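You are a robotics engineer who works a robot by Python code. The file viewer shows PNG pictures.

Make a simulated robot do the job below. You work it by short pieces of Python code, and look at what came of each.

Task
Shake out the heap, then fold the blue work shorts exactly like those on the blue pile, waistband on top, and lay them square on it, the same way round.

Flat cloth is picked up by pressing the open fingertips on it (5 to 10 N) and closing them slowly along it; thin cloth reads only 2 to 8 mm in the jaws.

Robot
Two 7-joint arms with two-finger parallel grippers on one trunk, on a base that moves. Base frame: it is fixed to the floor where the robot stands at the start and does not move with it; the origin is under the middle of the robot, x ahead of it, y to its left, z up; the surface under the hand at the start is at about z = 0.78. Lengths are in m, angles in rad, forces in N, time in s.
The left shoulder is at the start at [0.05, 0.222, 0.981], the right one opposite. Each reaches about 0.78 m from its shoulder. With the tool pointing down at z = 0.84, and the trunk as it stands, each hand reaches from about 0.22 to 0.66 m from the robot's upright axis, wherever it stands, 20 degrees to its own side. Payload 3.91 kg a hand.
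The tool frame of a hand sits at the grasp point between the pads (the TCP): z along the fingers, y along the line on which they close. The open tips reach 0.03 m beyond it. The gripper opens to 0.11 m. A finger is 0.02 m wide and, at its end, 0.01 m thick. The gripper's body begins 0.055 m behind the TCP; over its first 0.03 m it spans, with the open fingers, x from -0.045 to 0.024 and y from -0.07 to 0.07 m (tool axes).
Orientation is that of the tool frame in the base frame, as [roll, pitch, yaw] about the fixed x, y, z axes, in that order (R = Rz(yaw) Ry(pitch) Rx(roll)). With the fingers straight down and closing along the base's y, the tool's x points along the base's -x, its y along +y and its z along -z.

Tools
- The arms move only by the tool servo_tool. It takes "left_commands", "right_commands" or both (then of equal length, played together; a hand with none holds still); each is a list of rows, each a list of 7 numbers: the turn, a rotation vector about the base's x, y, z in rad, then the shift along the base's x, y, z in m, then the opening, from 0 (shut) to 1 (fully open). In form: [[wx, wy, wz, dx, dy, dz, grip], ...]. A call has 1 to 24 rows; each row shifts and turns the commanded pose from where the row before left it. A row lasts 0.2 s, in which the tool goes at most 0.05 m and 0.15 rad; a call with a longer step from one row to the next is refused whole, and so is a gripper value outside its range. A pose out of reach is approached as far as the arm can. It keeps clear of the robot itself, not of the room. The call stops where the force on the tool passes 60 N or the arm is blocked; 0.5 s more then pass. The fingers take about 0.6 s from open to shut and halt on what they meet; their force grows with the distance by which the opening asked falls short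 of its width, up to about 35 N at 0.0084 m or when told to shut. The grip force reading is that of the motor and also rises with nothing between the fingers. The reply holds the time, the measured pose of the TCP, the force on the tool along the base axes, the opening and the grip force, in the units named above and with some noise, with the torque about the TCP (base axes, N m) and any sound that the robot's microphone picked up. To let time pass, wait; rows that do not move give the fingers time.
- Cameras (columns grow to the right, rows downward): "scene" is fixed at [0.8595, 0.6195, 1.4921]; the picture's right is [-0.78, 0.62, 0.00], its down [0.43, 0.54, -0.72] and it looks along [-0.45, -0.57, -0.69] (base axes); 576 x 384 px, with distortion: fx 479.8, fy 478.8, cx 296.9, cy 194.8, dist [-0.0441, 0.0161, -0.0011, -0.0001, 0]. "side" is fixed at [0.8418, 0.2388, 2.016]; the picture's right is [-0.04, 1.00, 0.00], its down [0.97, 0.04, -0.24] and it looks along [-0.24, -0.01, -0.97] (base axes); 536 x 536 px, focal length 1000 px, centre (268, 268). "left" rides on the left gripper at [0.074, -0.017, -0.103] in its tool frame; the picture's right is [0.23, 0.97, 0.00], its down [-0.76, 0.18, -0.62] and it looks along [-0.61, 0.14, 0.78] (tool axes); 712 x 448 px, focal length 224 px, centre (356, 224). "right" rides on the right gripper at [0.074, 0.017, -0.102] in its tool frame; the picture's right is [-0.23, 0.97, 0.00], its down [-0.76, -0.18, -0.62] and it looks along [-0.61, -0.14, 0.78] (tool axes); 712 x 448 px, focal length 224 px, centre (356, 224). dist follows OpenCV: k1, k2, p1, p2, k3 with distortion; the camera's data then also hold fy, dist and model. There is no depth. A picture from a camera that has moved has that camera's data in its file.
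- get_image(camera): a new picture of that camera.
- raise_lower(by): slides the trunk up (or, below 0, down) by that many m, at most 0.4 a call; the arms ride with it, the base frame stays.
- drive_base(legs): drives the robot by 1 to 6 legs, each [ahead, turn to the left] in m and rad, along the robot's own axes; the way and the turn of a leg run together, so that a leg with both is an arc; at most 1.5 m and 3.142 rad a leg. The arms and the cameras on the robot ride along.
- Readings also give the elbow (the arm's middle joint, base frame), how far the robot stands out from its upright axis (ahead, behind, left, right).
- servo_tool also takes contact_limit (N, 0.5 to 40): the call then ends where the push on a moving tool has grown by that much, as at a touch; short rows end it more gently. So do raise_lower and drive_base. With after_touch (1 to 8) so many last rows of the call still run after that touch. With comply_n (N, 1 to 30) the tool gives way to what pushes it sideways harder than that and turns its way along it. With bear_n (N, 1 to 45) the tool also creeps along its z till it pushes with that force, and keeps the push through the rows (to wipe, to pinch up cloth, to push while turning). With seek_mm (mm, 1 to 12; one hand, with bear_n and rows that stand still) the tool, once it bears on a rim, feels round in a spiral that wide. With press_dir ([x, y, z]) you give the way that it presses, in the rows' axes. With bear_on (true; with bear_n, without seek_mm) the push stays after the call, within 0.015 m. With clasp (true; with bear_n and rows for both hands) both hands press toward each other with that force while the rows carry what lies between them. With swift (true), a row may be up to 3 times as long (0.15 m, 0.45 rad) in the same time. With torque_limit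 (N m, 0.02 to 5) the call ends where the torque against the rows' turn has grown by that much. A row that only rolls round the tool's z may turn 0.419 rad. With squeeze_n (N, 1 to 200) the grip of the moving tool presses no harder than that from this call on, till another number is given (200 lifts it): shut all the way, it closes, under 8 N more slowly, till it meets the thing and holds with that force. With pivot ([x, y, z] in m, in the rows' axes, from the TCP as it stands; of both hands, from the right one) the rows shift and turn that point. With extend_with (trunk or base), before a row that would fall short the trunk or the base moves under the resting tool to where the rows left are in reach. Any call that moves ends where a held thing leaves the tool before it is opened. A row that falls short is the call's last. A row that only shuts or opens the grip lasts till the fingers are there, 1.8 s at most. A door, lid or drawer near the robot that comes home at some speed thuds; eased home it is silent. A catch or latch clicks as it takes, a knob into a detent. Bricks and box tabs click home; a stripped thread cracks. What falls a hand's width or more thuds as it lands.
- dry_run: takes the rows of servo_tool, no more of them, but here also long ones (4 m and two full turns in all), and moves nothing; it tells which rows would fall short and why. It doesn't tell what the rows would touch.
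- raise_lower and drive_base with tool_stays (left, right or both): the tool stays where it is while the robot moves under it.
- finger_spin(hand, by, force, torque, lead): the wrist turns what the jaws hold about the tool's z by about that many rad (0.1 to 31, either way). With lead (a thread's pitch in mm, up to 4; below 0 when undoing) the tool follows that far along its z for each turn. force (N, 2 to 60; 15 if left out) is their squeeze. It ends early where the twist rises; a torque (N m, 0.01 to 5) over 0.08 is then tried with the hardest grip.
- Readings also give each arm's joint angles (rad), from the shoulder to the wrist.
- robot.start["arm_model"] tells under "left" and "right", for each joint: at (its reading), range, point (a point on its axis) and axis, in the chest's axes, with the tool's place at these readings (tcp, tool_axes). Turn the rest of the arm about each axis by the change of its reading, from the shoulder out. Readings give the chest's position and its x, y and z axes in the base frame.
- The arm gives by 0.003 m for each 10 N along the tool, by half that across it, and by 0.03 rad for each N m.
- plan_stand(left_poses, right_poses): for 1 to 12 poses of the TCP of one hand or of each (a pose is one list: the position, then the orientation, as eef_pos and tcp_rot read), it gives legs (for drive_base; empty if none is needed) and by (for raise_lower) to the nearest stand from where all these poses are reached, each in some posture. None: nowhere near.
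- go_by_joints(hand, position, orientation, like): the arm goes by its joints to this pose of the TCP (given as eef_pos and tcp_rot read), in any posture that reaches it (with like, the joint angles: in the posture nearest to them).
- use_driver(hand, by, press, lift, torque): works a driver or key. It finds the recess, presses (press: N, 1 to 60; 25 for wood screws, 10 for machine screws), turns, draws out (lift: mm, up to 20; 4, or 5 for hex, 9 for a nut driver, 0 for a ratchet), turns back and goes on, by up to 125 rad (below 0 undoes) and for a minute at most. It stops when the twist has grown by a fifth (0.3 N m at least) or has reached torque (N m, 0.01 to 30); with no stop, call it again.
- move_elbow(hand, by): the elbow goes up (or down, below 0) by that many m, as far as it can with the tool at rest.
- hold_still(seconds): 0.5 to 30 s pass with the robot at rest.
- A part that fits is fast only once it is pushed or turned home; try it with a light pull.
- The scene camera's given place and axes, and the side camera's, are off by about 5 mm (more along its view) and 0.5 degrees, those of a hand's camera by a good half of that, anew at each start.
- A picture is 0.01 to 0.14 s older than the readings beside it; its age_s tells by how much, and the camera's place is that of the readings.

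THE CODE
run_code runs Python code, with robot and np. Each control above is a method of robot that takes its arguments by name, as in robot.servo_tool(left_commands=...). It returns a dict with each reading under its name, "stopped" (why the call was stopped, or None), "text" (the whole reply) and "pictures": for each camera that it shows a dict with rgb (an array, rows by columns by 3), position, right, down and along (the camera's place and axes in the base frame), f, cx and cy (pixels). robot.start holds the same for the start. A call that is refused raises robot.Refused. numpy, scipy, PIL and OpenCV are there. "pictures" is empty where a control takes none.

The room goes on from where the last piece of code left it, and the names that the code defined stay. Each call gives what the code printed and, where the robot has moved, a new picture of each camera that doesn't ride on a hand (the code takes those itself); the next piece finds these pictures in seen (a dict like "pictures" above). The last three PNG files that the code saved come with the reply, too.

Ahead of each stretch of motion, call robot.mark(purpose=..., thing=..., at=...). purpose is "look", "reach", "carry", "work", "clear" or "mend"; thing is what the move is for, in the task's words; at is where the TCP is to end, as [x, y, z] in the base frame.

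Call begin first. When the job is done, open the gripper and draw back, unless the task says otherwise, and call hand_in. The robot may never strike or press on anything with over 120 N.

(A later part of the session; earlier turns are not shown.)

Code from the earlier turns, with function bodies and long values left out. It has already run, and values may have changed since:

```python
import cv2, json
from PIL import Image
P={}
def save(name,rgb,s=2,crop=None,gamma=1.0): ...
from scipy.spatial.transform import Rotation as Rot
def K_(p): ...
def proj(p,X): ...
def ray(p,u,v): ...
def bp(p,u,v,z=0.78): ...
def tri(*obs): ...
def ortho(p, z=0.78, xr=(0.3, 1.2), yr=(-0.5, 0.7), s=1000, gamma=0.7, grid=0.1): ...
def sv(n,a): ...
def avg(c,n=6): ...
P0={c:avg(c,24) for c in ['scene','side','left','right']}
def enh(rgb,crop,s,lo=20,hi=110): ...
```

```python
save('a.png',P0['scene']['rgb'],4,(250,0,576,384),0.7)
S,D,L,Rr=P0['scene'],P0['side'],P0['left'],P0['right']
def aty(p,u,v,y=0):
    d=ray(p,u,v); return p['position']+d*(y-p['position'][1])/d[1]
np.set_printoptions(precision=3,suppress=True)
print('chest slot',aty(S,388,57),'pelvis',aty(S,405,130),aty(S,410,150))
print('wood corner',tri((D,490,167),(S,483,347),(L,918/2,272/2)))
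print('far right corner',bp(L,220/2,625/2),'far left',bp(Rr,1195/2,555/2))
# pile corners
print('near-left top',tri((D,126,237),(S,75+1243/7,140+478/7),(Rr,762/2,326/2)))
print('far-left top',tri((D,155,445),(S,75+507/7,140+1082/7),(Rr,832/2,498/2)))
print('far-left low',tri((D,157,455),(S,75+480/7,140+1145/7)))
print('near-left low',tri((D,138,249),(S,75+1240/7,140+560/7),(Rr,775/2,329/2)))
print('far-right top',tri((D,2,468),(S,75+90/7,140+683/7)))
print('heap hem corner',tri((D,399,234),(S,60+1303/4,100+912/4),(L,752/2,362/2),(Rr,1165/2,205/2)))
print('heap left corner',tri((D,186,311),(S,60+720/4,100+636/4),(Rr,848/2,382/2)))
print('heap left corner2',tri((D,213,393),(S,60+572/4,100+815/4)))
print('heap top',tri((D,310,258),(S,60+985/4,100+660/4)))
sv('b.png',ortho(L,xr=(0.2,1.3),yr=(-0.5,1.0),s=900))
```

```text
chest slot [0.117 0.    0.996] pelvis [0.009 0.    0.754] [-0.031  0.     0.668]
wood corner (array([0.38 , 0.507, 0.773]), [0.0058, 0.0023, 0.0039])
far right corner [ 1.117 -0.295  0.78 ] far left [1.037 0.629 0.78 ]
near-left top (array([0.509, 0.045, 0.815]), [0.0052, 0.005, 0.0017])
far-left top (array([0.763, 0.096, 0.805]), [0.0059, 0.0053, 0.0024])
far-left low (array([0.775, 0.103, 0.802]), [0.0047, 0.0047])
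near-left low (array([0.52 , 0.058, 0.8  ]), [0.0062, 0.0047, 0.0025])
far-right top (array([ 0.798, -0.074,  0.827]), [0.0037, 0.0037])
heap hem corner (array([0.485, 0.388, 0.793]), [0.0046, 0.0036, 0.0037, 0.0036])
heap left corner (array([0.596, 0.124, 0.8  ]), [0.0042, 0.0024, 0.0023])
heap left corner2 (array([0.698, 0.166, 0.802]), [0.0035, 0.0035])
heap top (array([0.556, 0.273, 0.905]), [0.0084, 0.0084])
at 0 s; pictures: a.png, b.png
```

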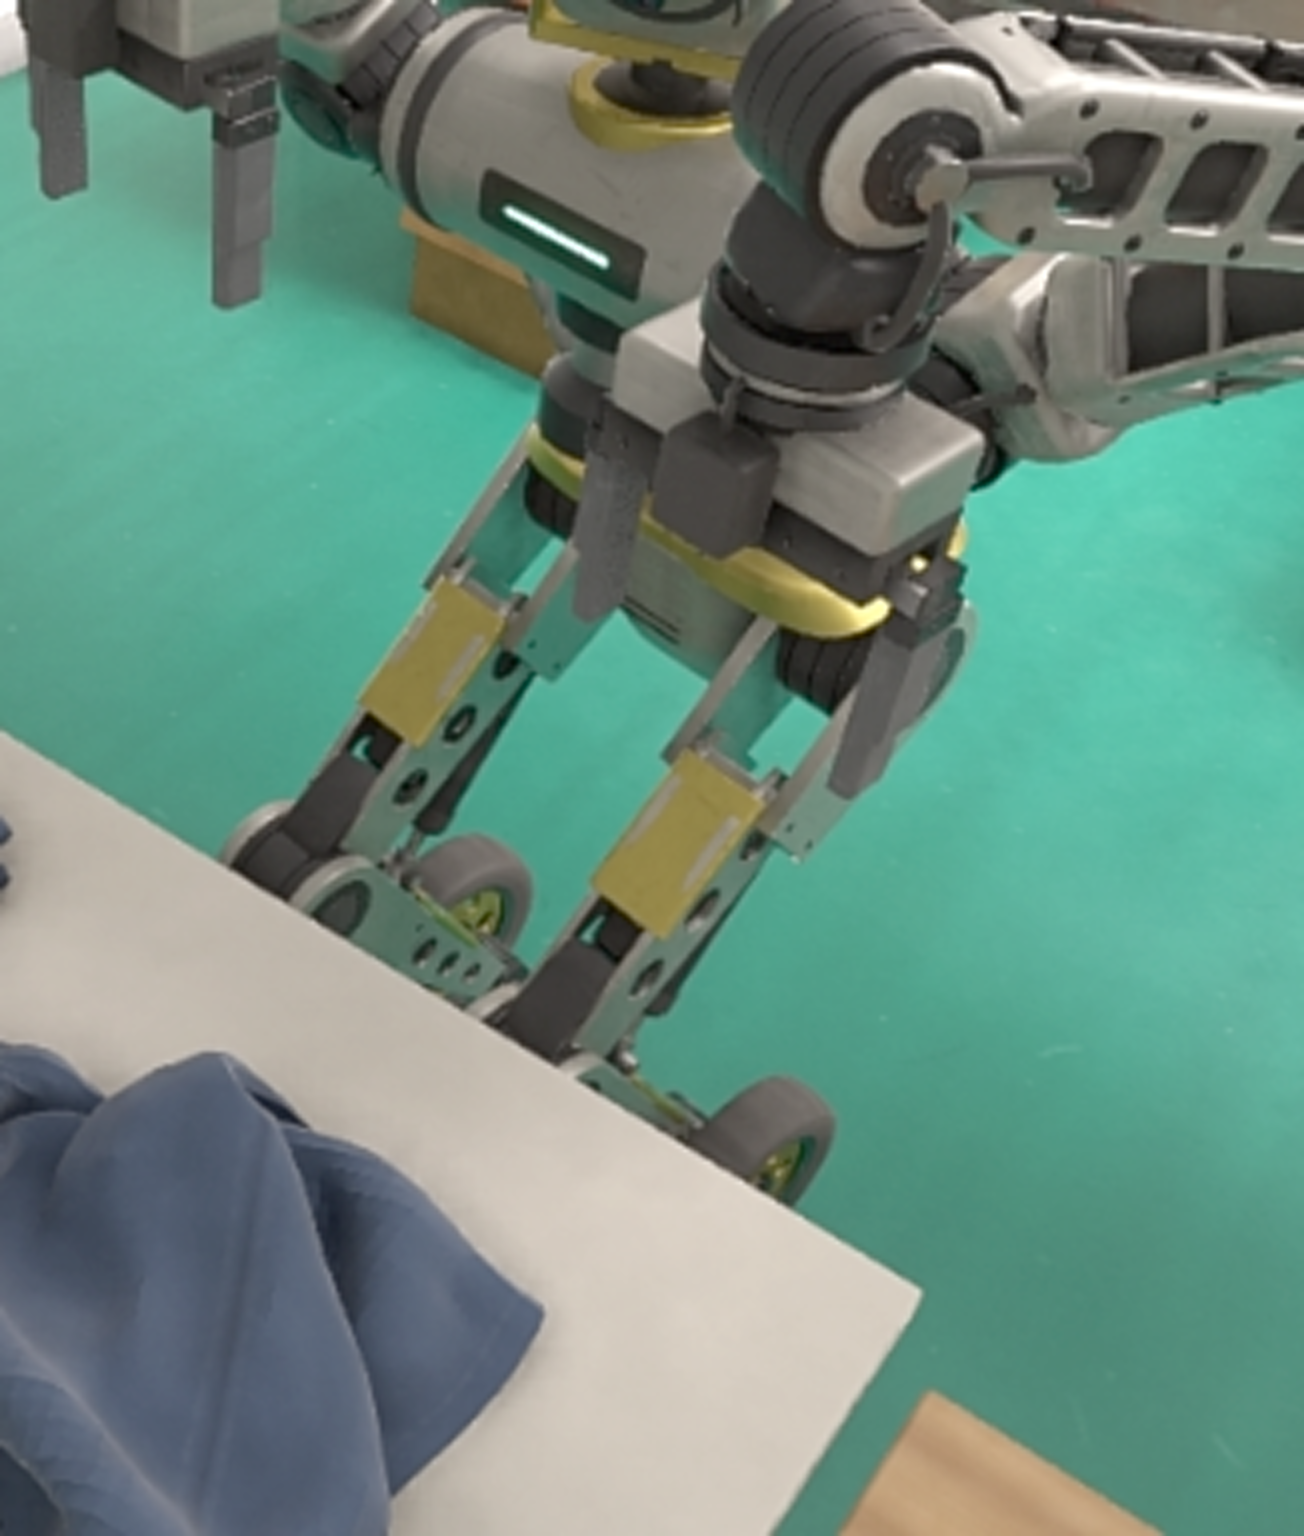

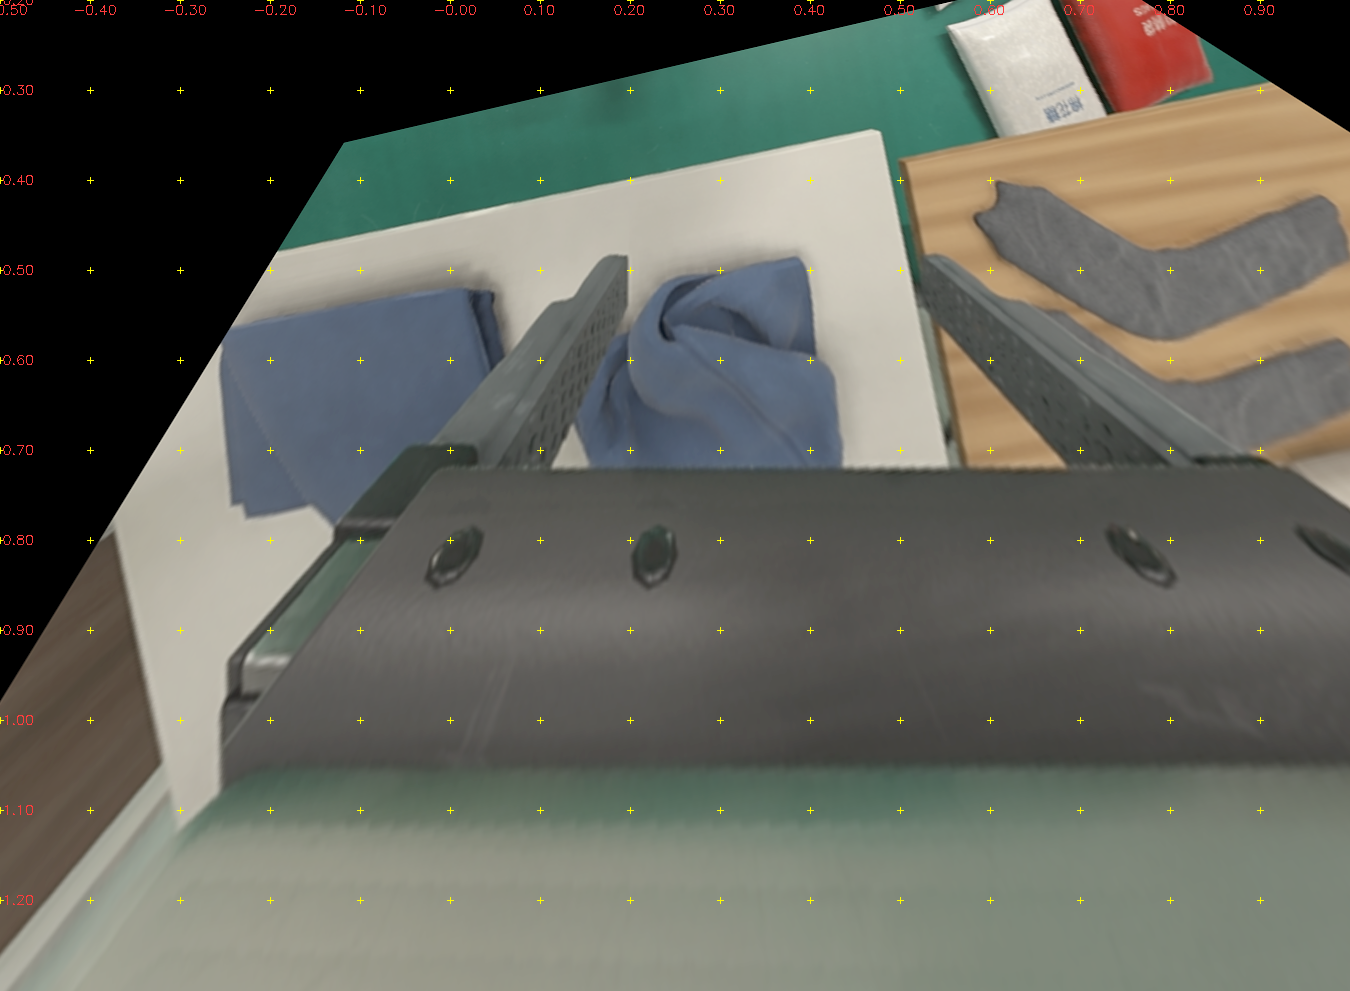

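```python
TH=np.radians(11.4)
O=np.array([0.347,0.478,0.0]); U=np.array([np.cos(TH),np.sin(TH),0]); V=np.array([-np.sin(TH),np.cos(TH),0]); Z=np.array([0,0,1.])
def T2B(u,v,z): return O+u*U+v*V+z*Z
def B2T(X): X=np.asarray(X); return np.array([(X-O)@U,(X-O)@V,X[2]])
def orthoT(p,z=0.78,ur=(-0.1,0.75),vr=(-0.95,0.2),s=1100,gamma=0.65,grid=0.1):
    us=np.arange(ur[0],ur[1],1/s); vs=np.arange(vr[0],vr[1],1/s)
    A,B=np.meshgrid(us,vs,indexing='ij')
    W=O+A[...,None]*U+B[...,None]*V+z*Z
    uv=proj(p,W).astype(np.float32)
    im=cv2.remap(p['rgb'],uv[...,0],uv[...,1],cv2.INTER_CUBIC)
    im=(255*(im/255.)**gamma).astype(np.uint8)
    if grid:
        for x in np.arange(np.ceil(ur[0]/grid-1e-6)*grid,ur[1],grid):
            for y in np.arange(np.ceil(vr[0]/grid-1e-6)*grid,vr[1],grid):
                cv2.drawMarker(im,(int(round((y-vr[0])*s)),int(round((x-ur[0])*s))),(255,255,0),cv2.MARKER_CROSS,7,1)
            cv2.putText(im,'%.2f'%x,(2,int((x-ur[0])*s)+4),cv2.FONT_HERSHEY_SIMPLEX,0.45,(255,60,60),1)
        for y in np.arange(np.ceil(vr[0]/grid-1e-6)*grid,vr[1],grid):
            cv2.putText(im,'%.2f'%y,(int((y-vr[0])*s)-16,14),cv2.FONT_HERSHEY_SIMPLEX,0.45,(255,60,60),1)
    return im
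st=T2B(-0.22,-0.27,0); a=np.arctan2(st[1]-0.0014,st[0]+0.0031); d=np.hypot(st[1]-0.0014,st[0]+0.0031)
print(st,a,d)
robot.mark(purpose='reach',thing='heap (blue work shorts)',at=[0.58,0.27,1.11])
last=robot.drive_base(legs=[[0,float(a)],[float(d),0],[0,float(TH-a)]])
print(last['text'])
P={c:avg(c,8) for c in ['scene','side','left','right']}
save('left.png',P['left']['rgb'],2,None,0.7)
save('right.png',P['right']['rgb'],2,None,0.7)
```

```text
[0.185 0.17  0.   ] 0.7310918765704311 0.2522787000767161
time_s: 5.3
left_eef_pos: [0.4929, 0.5559, 1.055]
left_tcp_rot: [-3.138, -0.002, -2.951]
left_force: [0.7, 0.7, -0.7]
left_moment: [-0.14, 0.19, -0.07]
left_gripper_width: 0.1101
left_grip_force: 0.0
left_joint angles: [-0.246, 2.314, 0.611, 1.616, 2.318, -1.752, 0.443]
left_elbow: [0.218, 0.612, 1.18]
right_eef_pos: [0.5767, 0.2593, 1.1108]
right_tcp_rot: [3.142, 0.0, -2.951]
right_force: [-0.8, 1.2, 0.0]
right_moment: [-0.1, -0.22, -0.05]
right_gripper_width: 0.1101
right_grip_force: 0.1
right_joint angles: [2.628, -0.087, -2.217, 0.993, -0.358, 1.747, -2.328]
right_elbow: [0.42, 0.027, 1.232]
trunk travel left (down, up): [-0.223, 0.26]
robot x, y, heading: [0.1854, 0.1622, 0.193]
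stands out: [0.45, 0.29, 0.51, 0.29]
chest position: [0.1846, 0.1648, 0.9805]
chest axes: [[0.9819, 0.1893, 0.0001], [-0.1893, 0.9819, -0.0001], [-0.0001, 0.0001, 1.0]]
at 5 s; pictures: scene, side, left.png, right.png
```

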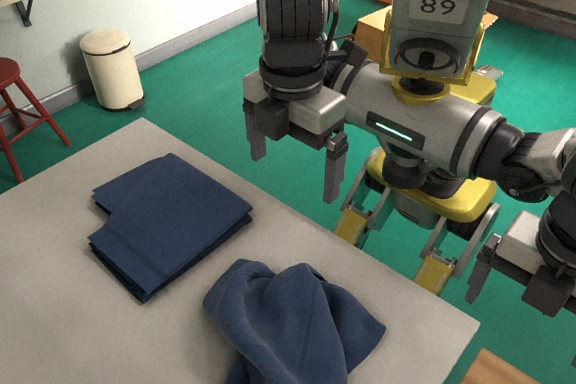

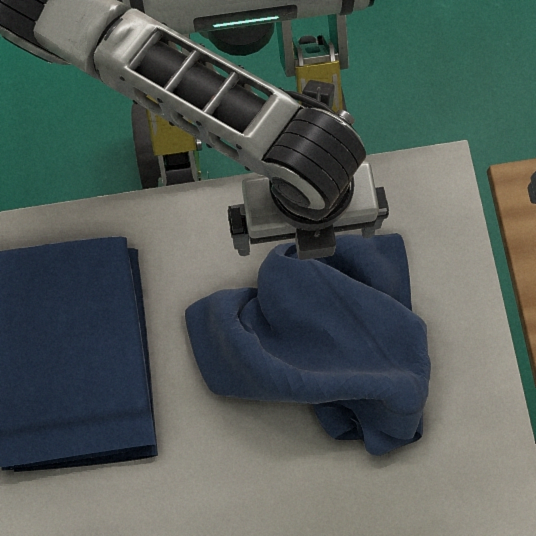

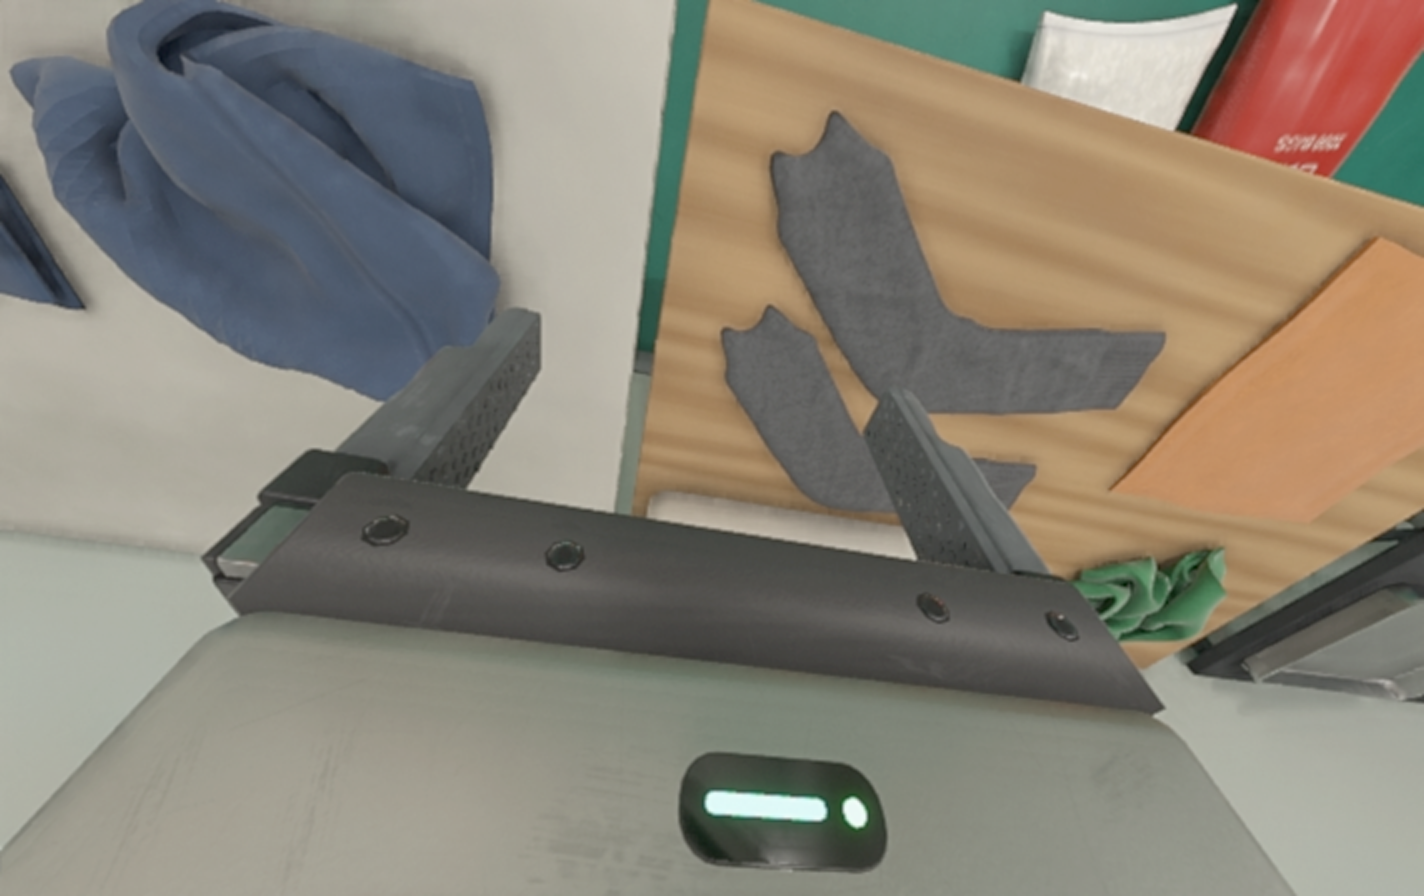

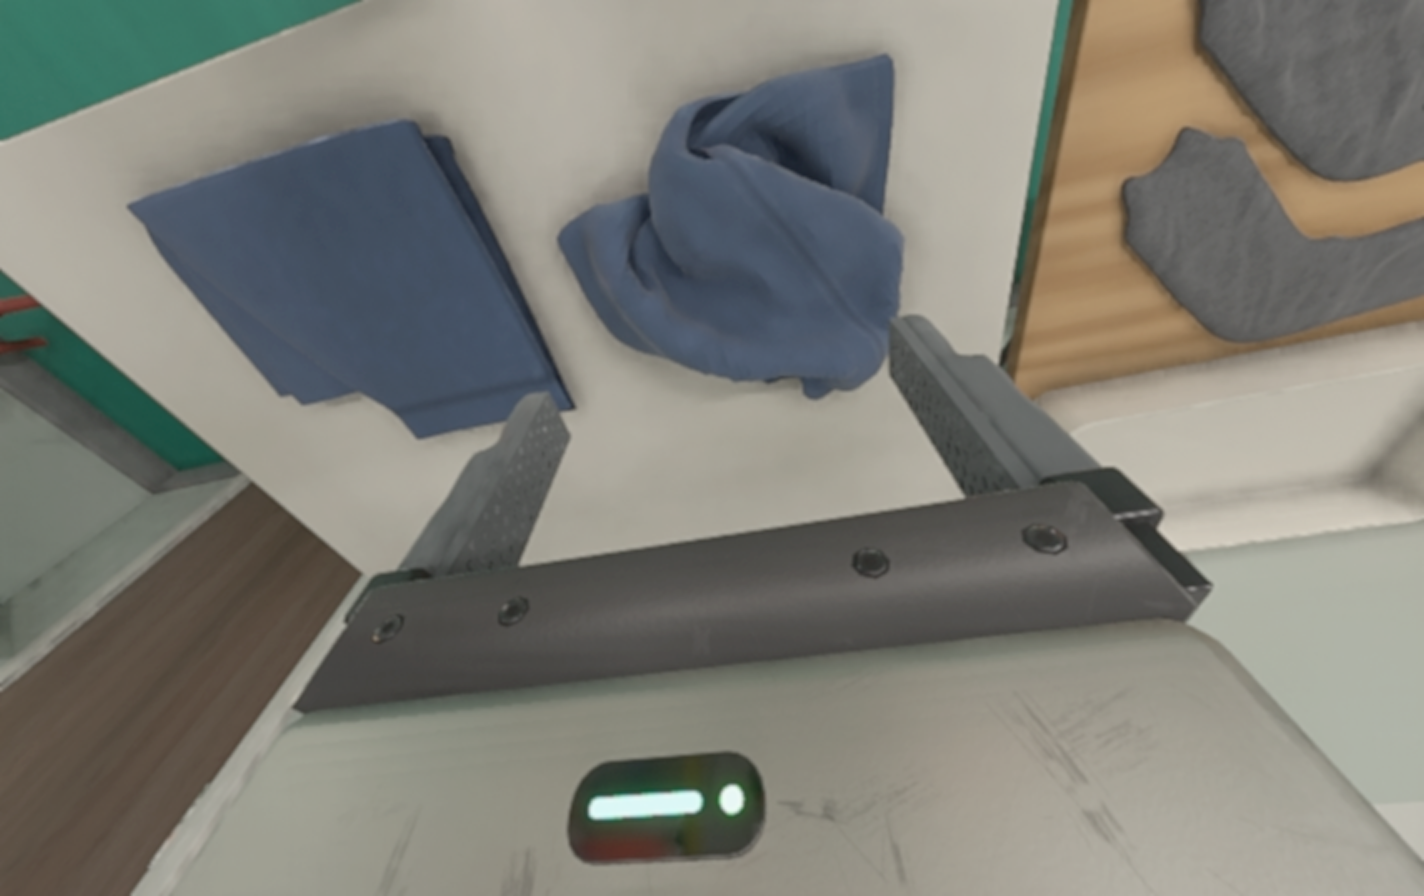

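```python
def enhc(rgb,crop,s,gain=3.0,gamma=0.8):
    a=rgb[crop[1]:crop[3],crop[0]:crop[2]].astype(np.float32)
    a=cv2.resize(a,None,fx=s,fy=s,interpolation=cv2.INTER_CUBIC)
    return (np.clip(a*gain/255,0,1)**gamma*255).astype(np.uint8)
def avgf(c,n=16):
    ps=[robot.get_image(camera=c)['pictures'][c] for i in range(n)]
    p=dict(ps[-1]); p['rgb']=np.mean([q['rgb'] for q in ps],0).astype(np.float32); return p
D1=avgf('side',32); L1=avgf('left',16); R1=avgf('right',16)
sv('a.png',enhc(D1['rgb'],(300,350,440,465),10,2.8,0.8))
sv('b.png',enhc(L1['rgb'],(0,0,270,210),5,2.0,1.2))
sv('c.png',enhc(R1['rgb'],(270,20,460,210),7,2.0,1.2))
```

```text
at 5 s; pictures: a.png, b.png, c.png
```

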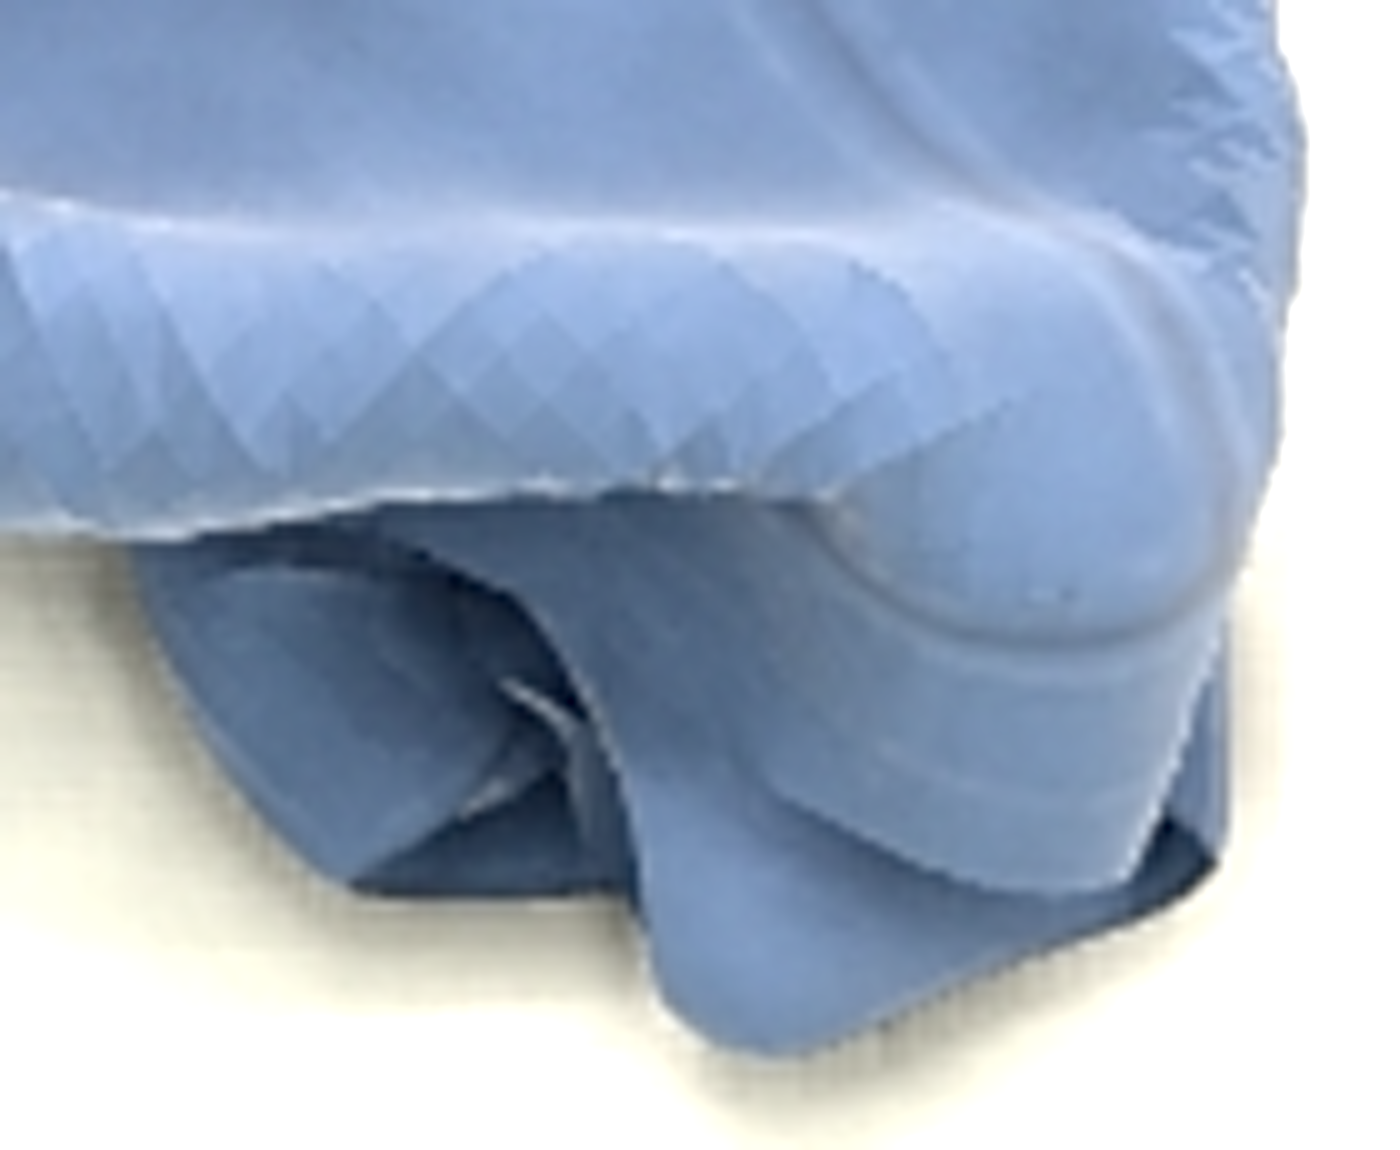

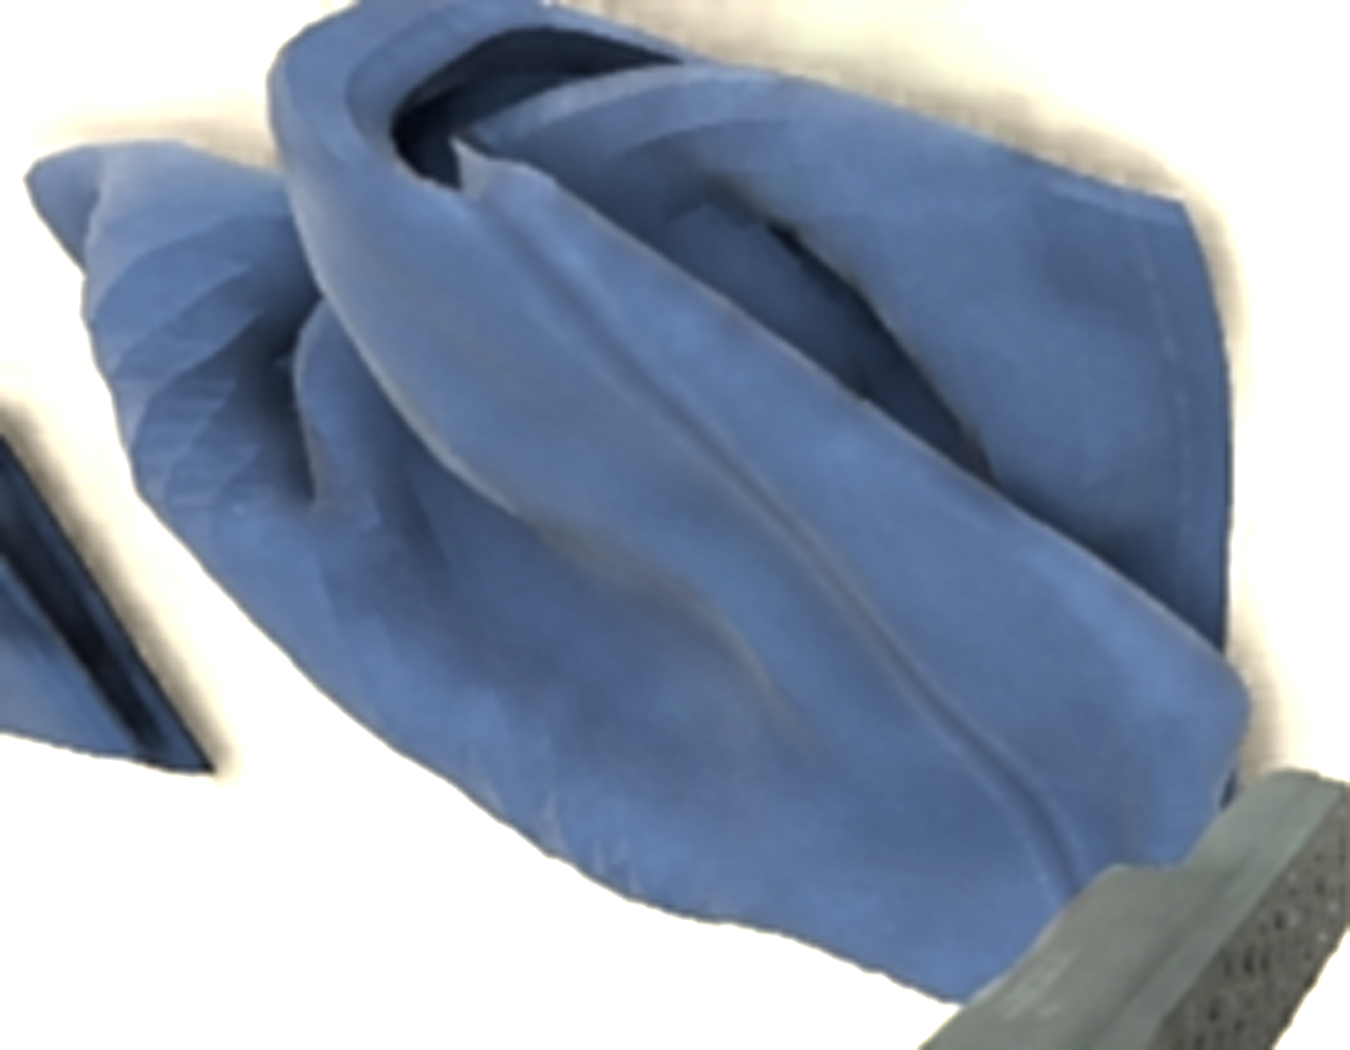

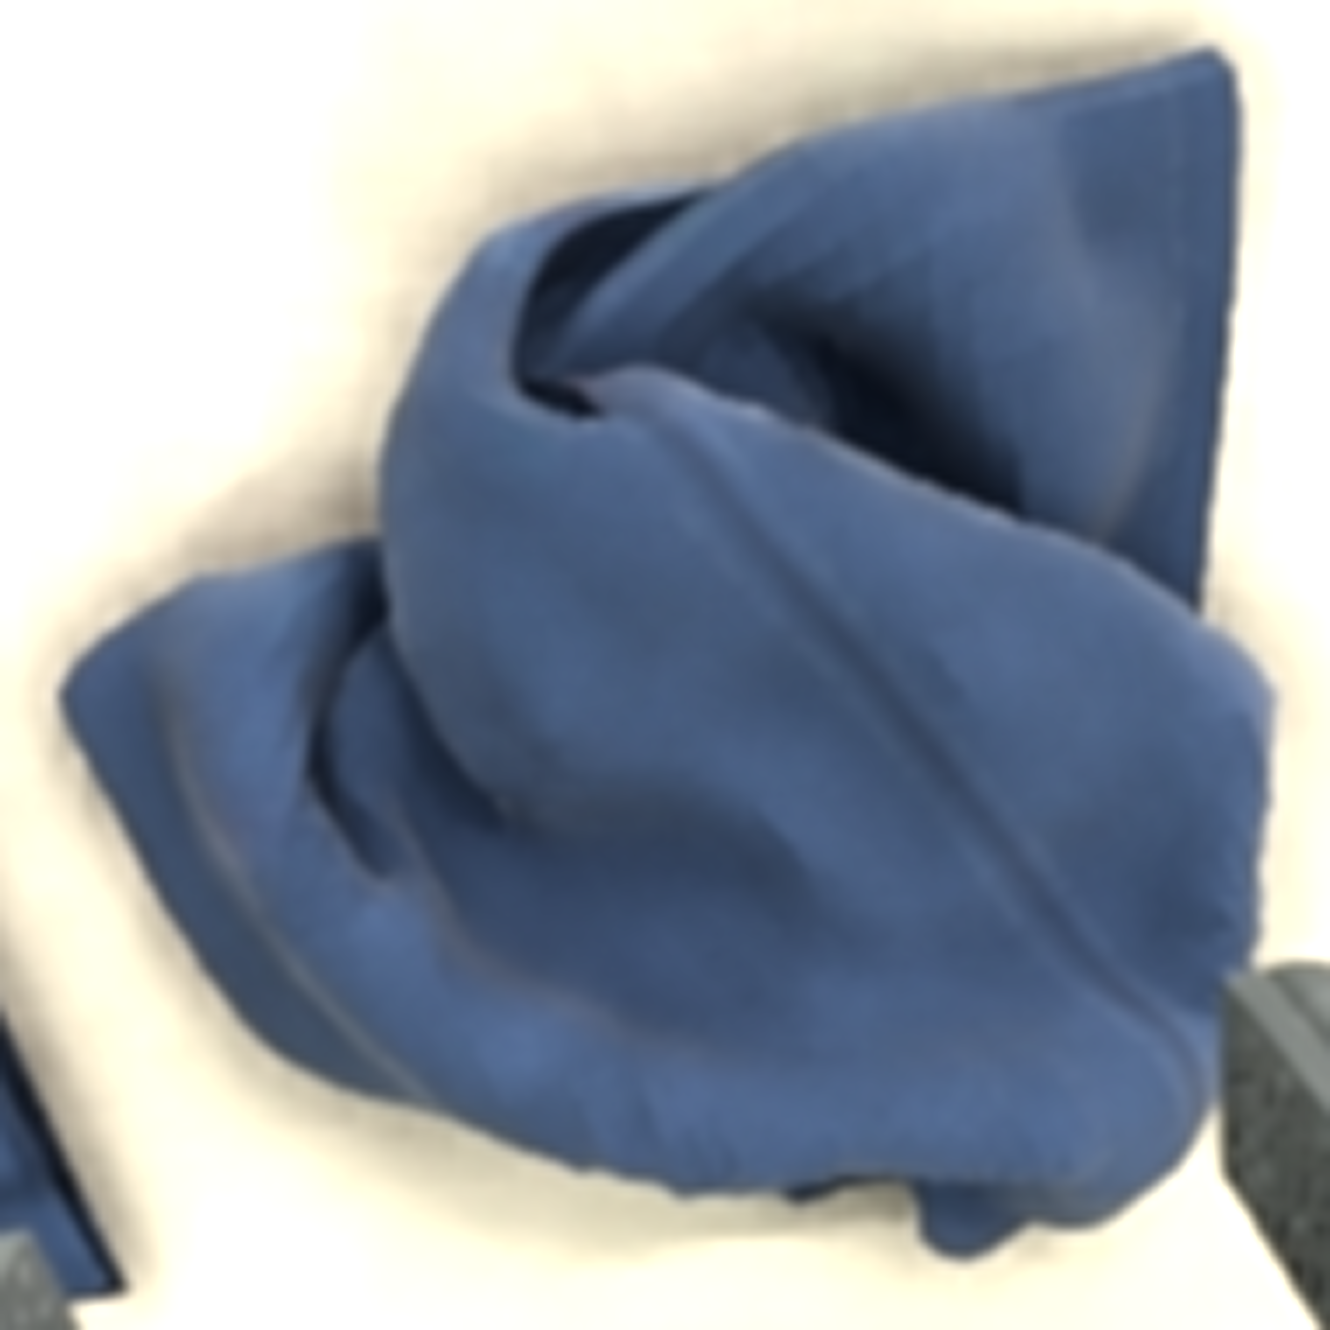

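```python
print('inner tip',tri((D1,378,455),(R1,407.9,199.7)))
print('outer bulge',tri((D1,405,437),(R1,424,194.5)))
print('crotch',tri((D1,299,257),(R1,270+600/7,20+385/7),(L1,470/5,170/5)))
print('seam bend',tri((D1,413,377),(R1,270+1150/7,20+1010/7),(L1,1030/5,800/5)))
for (u,v) in [(405,414),(405,439),(378,455),(335,438),(422,436),(350,409)]:
    print((u,v),[B2T(bp(D1,u,v,z)) for z in (0.80,0.85)])
save('a.png',P0['scene']['rgb'],8,(240,0,340,90),0.7)
save('b.png',P['scene']['rgb'],6,(220,100,370,220),0.7)
save('c.png',P0['side']['rgb'],6,(290,0,470,110),0.7)
```

```text
inner tip (array([0.761, 0.365, 0.809]), [0.0018, 0.0018])
outer bulge (array([0.741, 0.394, 0.824]), [0.0032, 0.0032])
crotch (array([0.531, 0.263, 0.842]), [0.002, 0.003, 0.0014])
seam bend (array([0.66 , 0.39 , 0.838]), [0.0176, 0.0108, 0.0265])
(405, 414) [array([ 0.341, -0.149,  0.8  ]), array([ 0.345, -0.156,  0.85 ])]
(405, 439) [array([ 0.37 , -0.154,  0.8  ]), array([ 0.373, -0.162,  0.85 ])]
(378, 455) [array([ 0.383, -0.19 ,  0.8  ]), array([ 0.386, -0.196,  0.85 ])]
(335, 438) [array([ 0.355, -0.237,  0.8  ]), array([ 0.359, -0.241,  0.85 ])]
(422, 436) [array([ 0.37 , -0.134,  0.8  ]), array([ 0.372, -0.142,  0.85 ])]
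(350, 409) [array([ 0.324, -0.213,  0.8  ]), array([ 0.329, -0.218,  0.85 ])]
at 5 s; pictures: a.png, b.png, c.png
```

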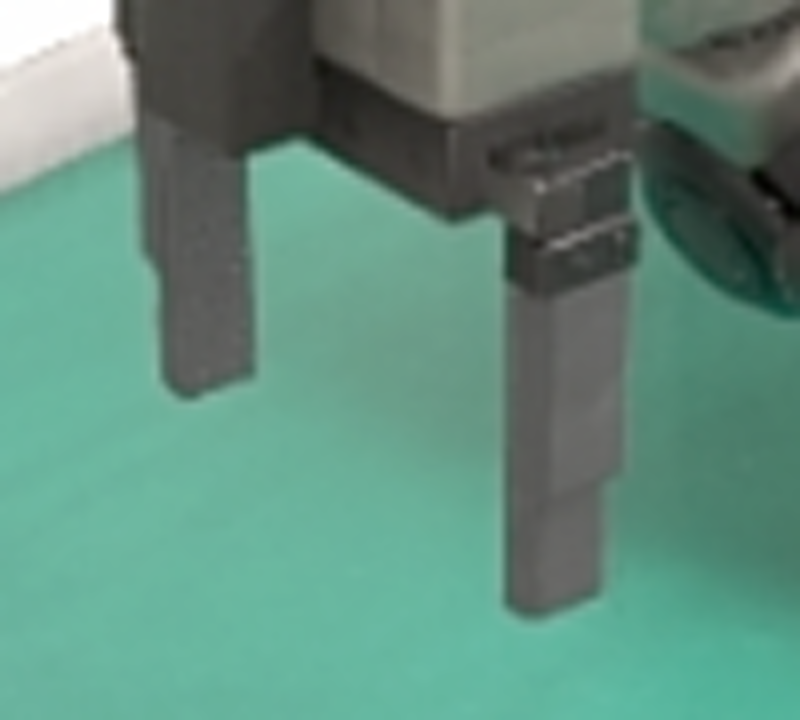

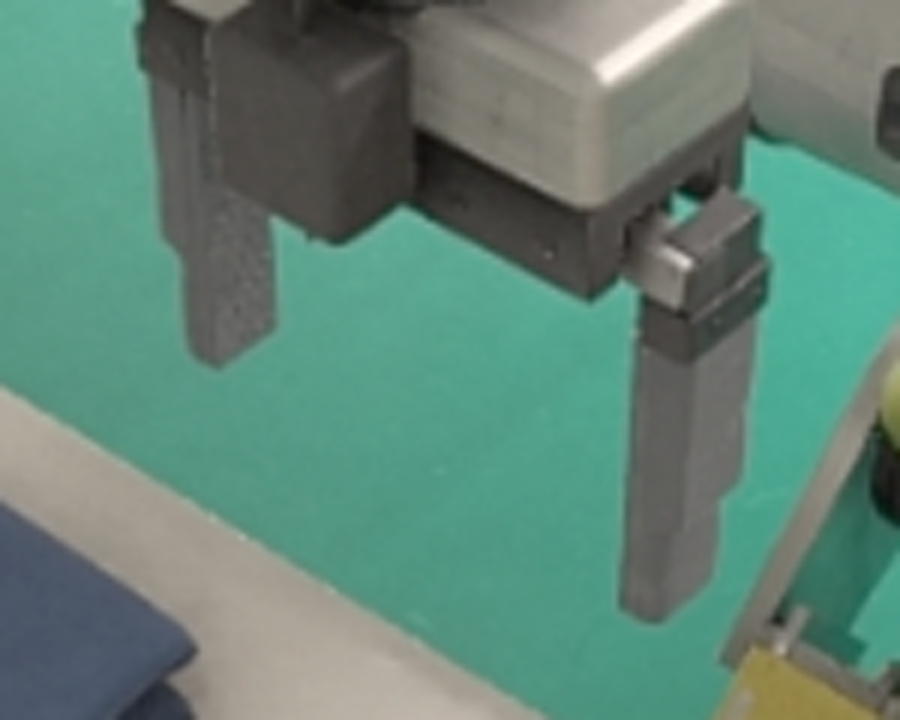

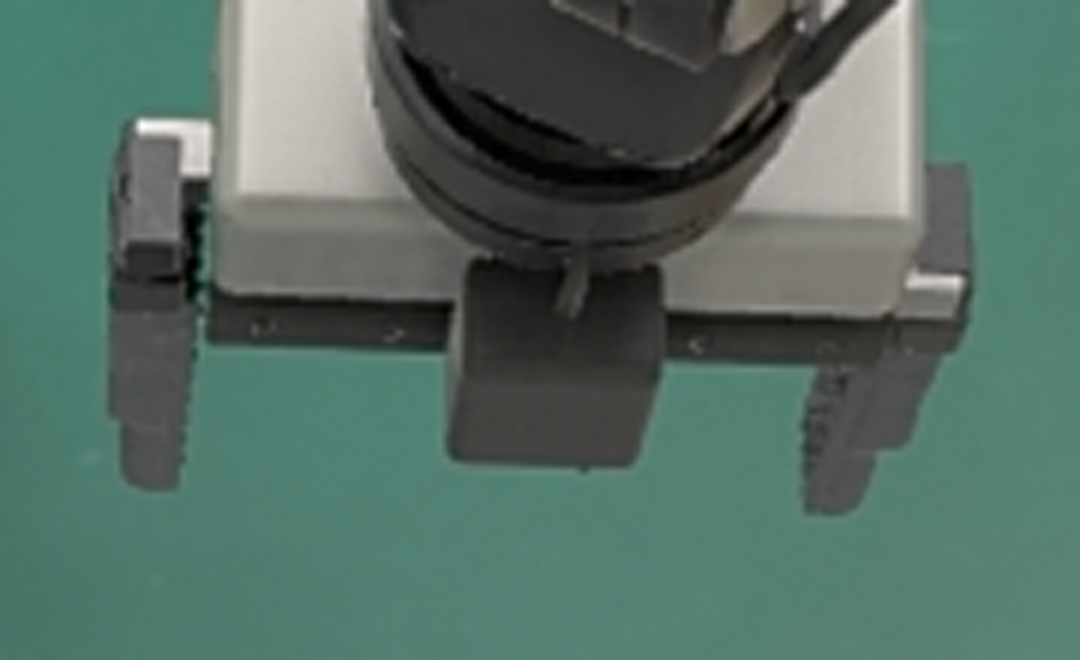

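```python
from scipy.optimize import least_squares
def RT(rpy): return Rot.from_euler('xyz',rpy).as_matrix()
def pose(r,h): return np.array(r[h+'_eef_pos'],float),RT(r[h+'_tcp_rot'])
r0=robot.start; r1=last
def tp(r,h,q): p,R=pose(r,h); return p+R@np.array(q)
known=[('scene',P0['scene'],tp(r0,'right',(-.01,-.055,.03)),(263.5,50)),
('scene',P0['scene'],tp(r0,'right',(.01,-.055,.03)),(272,47.25)),
('scene',P0['scene'],tp(r0,'right',(-.01,.055,.03)),(303.1,76)),
('scene',P0['scene'],tp(r1,'right',(-.01,-.055,.03)),(256.7,161.7)),
('scene',P0['scene'],tp(r1,'right',(.01,-.055,.03)),(266,155)),
('scene',P0['scene'],tp(r1,'right',(-.01,.055,.03)),(323.3,201.3)),
('side',P0['side'],tp(r0,'left',(-.01,-.055,.03)),(320,81.7)),
('side',P0['side'],tp(r0,'left',(-.01,.055,.03)),(424.2,85.8)),
('left',P0['left'],tp(r0,'left',(.01,-.055,.03)),(270,157)),
('left',P0['left'],tp(r0,'left',(.01,.055,.03)),(445,195)),
('right',P0['right'],tp(r0,'right',(.01,-.055,.03)),(274,197)),
('right',P0['right'],tp(r0,'right',(.01,.055,.03)),(445,160))]
for c,p,X,uv in known: print(c,proj(p,X),uv)
sh={'corner':[('side',D,467.5,140),('scene',S,480.3,323),('left',L,456.5,111)],
'nl':[('side',D,126.5,237),('scene',S,75+1243/7,140+478/7),('right',Rr,381,163),('right',R1,208,60.5)],
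'fl':[('side',D,155,445),('scene',S,75+507/7,140+1082/7)],
'fll':[('side',D,157.5,455),('scene',S,75+480/7,140+1145/7),('right',R1,287.5,204.5),('left',L1,43,154.5)],
'nll':[('side',D,138,249),('scene',S,75+1240/7,140+560/7),('right',Rr,387.5,164.5),('right',R1,224,68.5)],
'hem':[('side',D,400,233.5),('scene',S,60+1303/4,100+912/4),('left',L,376,181),('right',Rr,582.5,102.5),('right',R1,444.5,27.5),('left',L1,237,40.5)],
'wr':[('scene',S,75+90/7,140+683/7),('right',R1,209.5,219),('side',D,2,468)],
'nr':[('scene',S,75+668/7,140+92/7),('right',R1,64,103.5)],
'hem1':[('scene',S,75+122/7,140+352/7),('right',R1,140,198),('right',Rr,300,260),('left',L,400/6,130+605/6)],
'hem2':[('scene',S,75+115/7,140+395/7),('right',R1,151,202.5),('right',Rr,308,263),('left',L,472/6,130+640/6)],
'c2':[('scene',S,142.3,117),('right',Rr,187,210.5)]}
names=['scene','side','left','right']
def corr(p,c,x):
    q=dict(p); B=np.array([p['right'],p['down'],p['along']]).T
    B2=B@Rot.from_rotvec(x[:3]).as_matrix()
    q['right'],q['down'],q['along']=B2.T; q['position']=p['position']+B@x[3:]; return q
X0=np.array([tri(*[(p,u,v) for c,p,u,v in o])[0] for o in sh.values()])
def res(x):
    cs={n:x[6*i:6*i+6] for i,n in enumerate(names)}; Xs=x[24:].reshape(-1,3); r=[]
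    for c,p,X,uv in known: r+=list((proj(corr(p,c,cs[c]),X)-uv)/(1.5 if c in('scene','side') else 2.5))
    for X,o in zip(Xs,sh.values()):
        for c,p,u,v in o: r+=list((proj(corr(p,c,cs[c]),X)-(u,v))/1.0)
    for n in names:
        k=1 if n in('scene','side') else .55
        r+=list(cs[n][:3]/(0.009*k))+list(cs[n][3:]/(np.array([.005,.005,.009])*k))
    return np.array(r)
sol=least_squares(res,np.r_[np.zeros(24),X0.ravel()],loss='soft_l1')
CS={n:sol.x[6*i:6*i+6] for i,n in enumerate(names)}
print({k:np.round(v,4).tolist() for k,v in CS.items()})
print(np.round(res(sol.x),1))
for k,X in zip(sh,sol.x[24:].reshape(-1,3)): print(k,X,B2T(X))
```

```text
scene [264.393  55.277] (263.5, 50)
scene [273.392  51.982] (272, 47.25)
scene [303.115  80.03 ] (303.1, 76)
scene [258.52  165.159] (256.7, 161.7)
scene [268.83  157.884] (266, 155)
scene [323.721 203.18 ] (323.3, 201.3)
side [313.901  84.465] (320, 81.7)
side [416.603  88.314] (424.2, 85.8)
left [270.457 156.928] (270, 157)
left [436.718 192.393] (445, 195)
right [273.056 192.641] (274, 197)
right [439.73  156.782] (445, 160)
{'scene': [-0.0055, 0.001, -0.0069, 0.0013, -0.0003, 0.0111], 'side': [-0.0033, -0.0042, -0.0045, -0.0017, -0.0004, 0.0018], 'left': [-0.0012, -0.0026, 0.0009, -0.0016, -0.0015, 0.0053], 'right': [0.0045, -0.0016, -0.0038, -0.0016, -0.0023, 0.0012]}
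[ 0.1  0.4  0.5  0.  -0.3 -0.1 -0.1  0.2  0.7 -0.2 -0.5 -0.1  0.4 -0.3
 -0.4 -0.2  0.1 -0.2 -0.9 -0.8  0.5 -0.2 -0.5  0.5  0.  -0.3 -0.4  0.2
  0.2  0.   0.3  0.5  0.4  0.2 -0.1  0.1 -0.6 -0.1  0.  -0.1 -0.1  0.
  0.   0.4 -0.1 -0.1  1.  -0.6 -0.3 -0.2 -0.   0.6  0.3 -0.3  0.3 -0.4
 -0.3  0.1 -0.2 -0.1  0.3 -0.8  0.4  0.  -0.3 -0.5 -0.   0.1  0.   0.7
 -0.3  0.7  0.1  0.5 -0.2 -0.7 -0.1 -0.3  0.2 -0.1 -0.   0.   0.1 -0.4
  0.1  1.1 -0.  -0.2 -0.3  0.  -0.1 -0.6  0.3  0.3 -0.   0.1  0.2  0.3
 -0.2  0.3 -0.6  0.1 -0.8  0.3 -0.1  1.2 -0.4 -0.5 -0.5 -0.3 -0.1  0.2
 -0.2 -0.5  0.2 -0.6 -0.5  1.1  0.9 -0.3 -0.8 -0.6 -0.8  0.2]
corner [0.348 0.475 0.777] [ 0.    -0.003  0.777]
nl [0.508 0.041 0.804] [ 0.071 -0.46   0.804]
fl [0.763 0.094 0.796] [ 0.332 -0.459  0.796]
fll [0.774 0.096 0.783] [ 0.343 -0.459  0.783]
nll [0.519 0.054 0.789] [ 0.085 -0.449  0.789]
hem [0.484 0.386 0.789] [ 0.116 -0.117  0.789]
wr [ 0.797 -0.086  0.803] [ 0.33  -0.641  0.803]
nr [ 0.555 -0.218  0.802] [ 0.066 -0.724  0.802]
hem1 [ 0.739 -0.217  0.794] [ 0.247 -0.759  0.794]
hem2 [ 0.749 -0.196  0.798] [ 0.261 -0.741  0.798]
c2 [ 0.533 -0.422  0.778] [ 0.005 -0.919  0.778]
at 5 s; pictures: none, as the robot has not moved
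```

```python
def cam(c,n=6):
    p=avgf(c,n); return corr(p,c,CS[c])
Sc,Dc,Lc,Rc=corr(S,'scene',CS['scene']),corr(D1,'side',CS['side']),corr(L1,'left',CS['left']),corr(R1,'right',CS['right'])
for nm,o in [('inner tip',((Dc,378,455),(Rc,407.9,199.7))),('outer bulge',((Dc,405,438),(Rc,424,194.8)))]:
    X,e=tri(*o); print(nm,B2T(X),e)
for (u,v) in [(405,414),(405,439),(378,455),(335,438),(422,436),(350,409),(422,410),(428,380)]:
    print((u,v),[B2T(bp(Dc,u,v,z)) for z in (0.80,0.85)])
BT=np.array([U,V,Z]).T   # table axes in base
def ori(zdir,ydir):
    z=np.array(zdir,float); z/=np.linalg.norm(z); y=np.array(ydir,float); y-=z*(y@z); y/=np.linalg.norm(y)
    return BT@np.array([np.cross(y,z),y,z]).T
def down(yaw=0,pitch=0,roll=0):
    # fingers down, closing along v; pitch>0: fingers lean forward; yaw about vertical (deg)
    R=ori((0,0,-1),(0,1,0))
    return Rot.from_rotvec(Z*np.radians(yaw)).as_matrix()@Rot.from_rotvec(-V*np.radians(pitch)).as_matrix()@Rot.from_rotvec(U*np.radians(roll)).as_matrix()@R
G={'left':1.0,'right':1.0}
from scipy.interpolate import PchipInterpolator
from scipy.spatial.transform import Slerp
def sample(h,wps,n=400,start=None):
    # wps: list of (table pos or None, R or None, grip or None)
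    p,R=start if start else pose(last,h); ps=[p];Rs=[R];gs=[G[h]]
    for w in wps:
        ps.append(ps[-1] if w[0] is None else T2B(*w[0])); Rs.append(Rs[-1] if w[1] is None else w[1]); gs.append(gs[-1] if w[2] is None else w[2])
    return np.array(ps),Rot.from_matrix(np.array(Rs)),np.array(gs)
def plan(left=None,right=None,step=0.04,rstep=0.13,nmin=2,ease=True,starts={}):
    d={h:sample(h,w,start=starts.get(h)) for h,w in (('left',left),('right',right)) if w}
    m=len(next(iter(d.values()))[0])
    seg=np.zeros(m-1)+0.3
    for ps,Rs,gs in d.values():
        seg=np.maximum(seg,np.linalg.norm(np.diff(ps,axis=0),axis=1)/step)
        seg=np.maximum(seg,(Rs[1:]*Rs[:-1].inv()).magnitude()/rstep)
    t=np.r_[0,np.cumsum(seg)]; N=max(nmin,int(np.ceil(t[-1]+(1 if ease else 0))))
    while True:
        w=np.ones(N)
        if ease and N>3: w[0]=w[-1]=0.5
        tt=np.minimum(np.r_[0,np.cumsum(w)]/w.sum()*t[-1],t[-1]); out={}; ok=True
        for h,(ps,Rs,gs) in d.items():
            pp=PchipInterpolator(t,ps)(tt); RR=Slerp(t,Rs)(tt); gg=np.interp(tt,t,gs)
            rows=np.c_[(RR[1:]*RR[:-1].inv()).as_rotvec(),np.diff(pp,axis=0),np.clip(gg[1:],0,1)]
            if np.linalg.norm(rows[:,3:6],axis=1).max()>max(0.0495,step*1.1) or np.linalg.norm(rows[:,:3],axis=1).max()>max(0.149,rstep*1.1): ok=False
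            out[h+'_commands']=rows.tolist()
        if ok: return out
        N+=1
def rep(r=None):
    r=r or last
    print('t',r['time_s'],'stopped',r['stopped'],'chest z',r['chest position'][2])
    for h in('left','right'):
        p,R=pose(r,h); print(h,'T',B2T(p),'z',BT.T@R[:,2],'y',BT.T@R[:,1],'F',r[h+'_force'],'w',r[h+'_gripper_width'],'gf',r[h+'_grip_force'],'q',r[h+'_joint angles'],'elb',B2T(r[h+'_elbow']))
def run(cm,**kw):
    global last
    n=len(next(iter(cm.values()))); k=int(np.ceil(n/24)); sz=int(np.ceil(n/k))
    for i in range(0,n,sz):
        last=robot.servo_tool(**{a:b[i:i+sz] for a,b in cm.items()},**kw)
        for a,b in cm.items(): G[a.split('_')[0]]=b[i:i+sz][-1][6]
        extra=[l for l in last['text'].split('\n') if not any(l.startswith(s) for s in('time_s','left_','right_','trunk travel','robot x','stands out','chest '))]
        if extra: print(extra)
        if last['stopped']: break
    return last
def dry(left=None,right=None):
    cm={}
    for h,w in (('left',left),('right',right)):
        if w:
            ps,Rs,gs=sample(h,w); cm[h+'_commands']=np.c_[(Rs[1:]*Rs[:-1].inv()).as_rotvec(),np.diff(ps,axis=0),gs[1:]].tolist()
    r=robot.dry_run(**cm); print(r['text'])
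rep()
dry(left=[((0.35,-0.16,0.93),down(0,15),0.8),((0.36,-0.16,0.82),None,None),((0.3,-0.2,1.1),None,None),((0.22,-0.2,1.35),down(-45,60),None)])
```

```text
inner tip [ 0.385 -0.196  0.798] [0.0002, 0.0002]
outer bulge [ 0.371 -0.163  0.813] [0.0009, 0.0009]
(405, 414) [array([ 0.342, -0.155,  0.8  ]), array([ 0.346, -0.163,  0.85 ])]
(405, 439) [array([ 0.371, -0.161,  0.8  ]), array([ 0.374, -0.168,  0.85 ])]
(378, 455) [array([ 0.385, -0.196,  0.8  ]), array([ 0.387, -0.202,  0.85 ])]
(335, 438) [array([ 0.357, -0.244,  0.8  ]), array([ 0.361, -0.247,  0.85 ])]
(422, 436) [array([ 0.371, -0.14 ,  0.8  ]), array([ 0.374, -0.148,  0.85 ])]
(350, 409) [array([ 0.326, -0.22 ,  0.8  ]), array([ 0.33 , -0.224,  0.85 ])]
(422, 410) [array([ 0.341, -0.134,  0.8  ]), array([ 0.345, -0.142,  0.85 ])]
(428, 380) [array([ 0.306, -0.12 ,  0.8  ]), array([ 0.311, -0.129,  0.85 ])]
t 5.3 stopped None chest z 0.9805
left T [0.158 0.048 1.055] z [-0.002 -0.004 -1.   ] y [ 0.008  1.    -0.004] F [0.7, 0.7, -0.7] w 0.1101 gf 0.0 q [-0.246, 2.314, 0.611, 1.616, 2.318, -1.752, 0.443] elb [-0.1    0.157  1.18 ]
right T [ 0.182 -0.26   1.111] z [-0. -0. -1.] y [ 0.008  1.    -0.   ] F [-0.8, 1.2, 0.0] w 0.1101 gf 0.1 q [2.628, -0.087, -2.217, 0.993, -0.358, 1.747, -2.328] elb [-0.018 -0.457  1.232]
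left hand would fall short: row 1, 2, 3, 4 (row 1: joint 1, 2 at its end (1 is at the shoulder); short by 0.072 m and 0.052 rad; the last pose is in reach with the trunk moved by 0.15 m; with extend_with the robot looks for a place from which the rows are in reach)
at 5 s; pictures: scene, side
```

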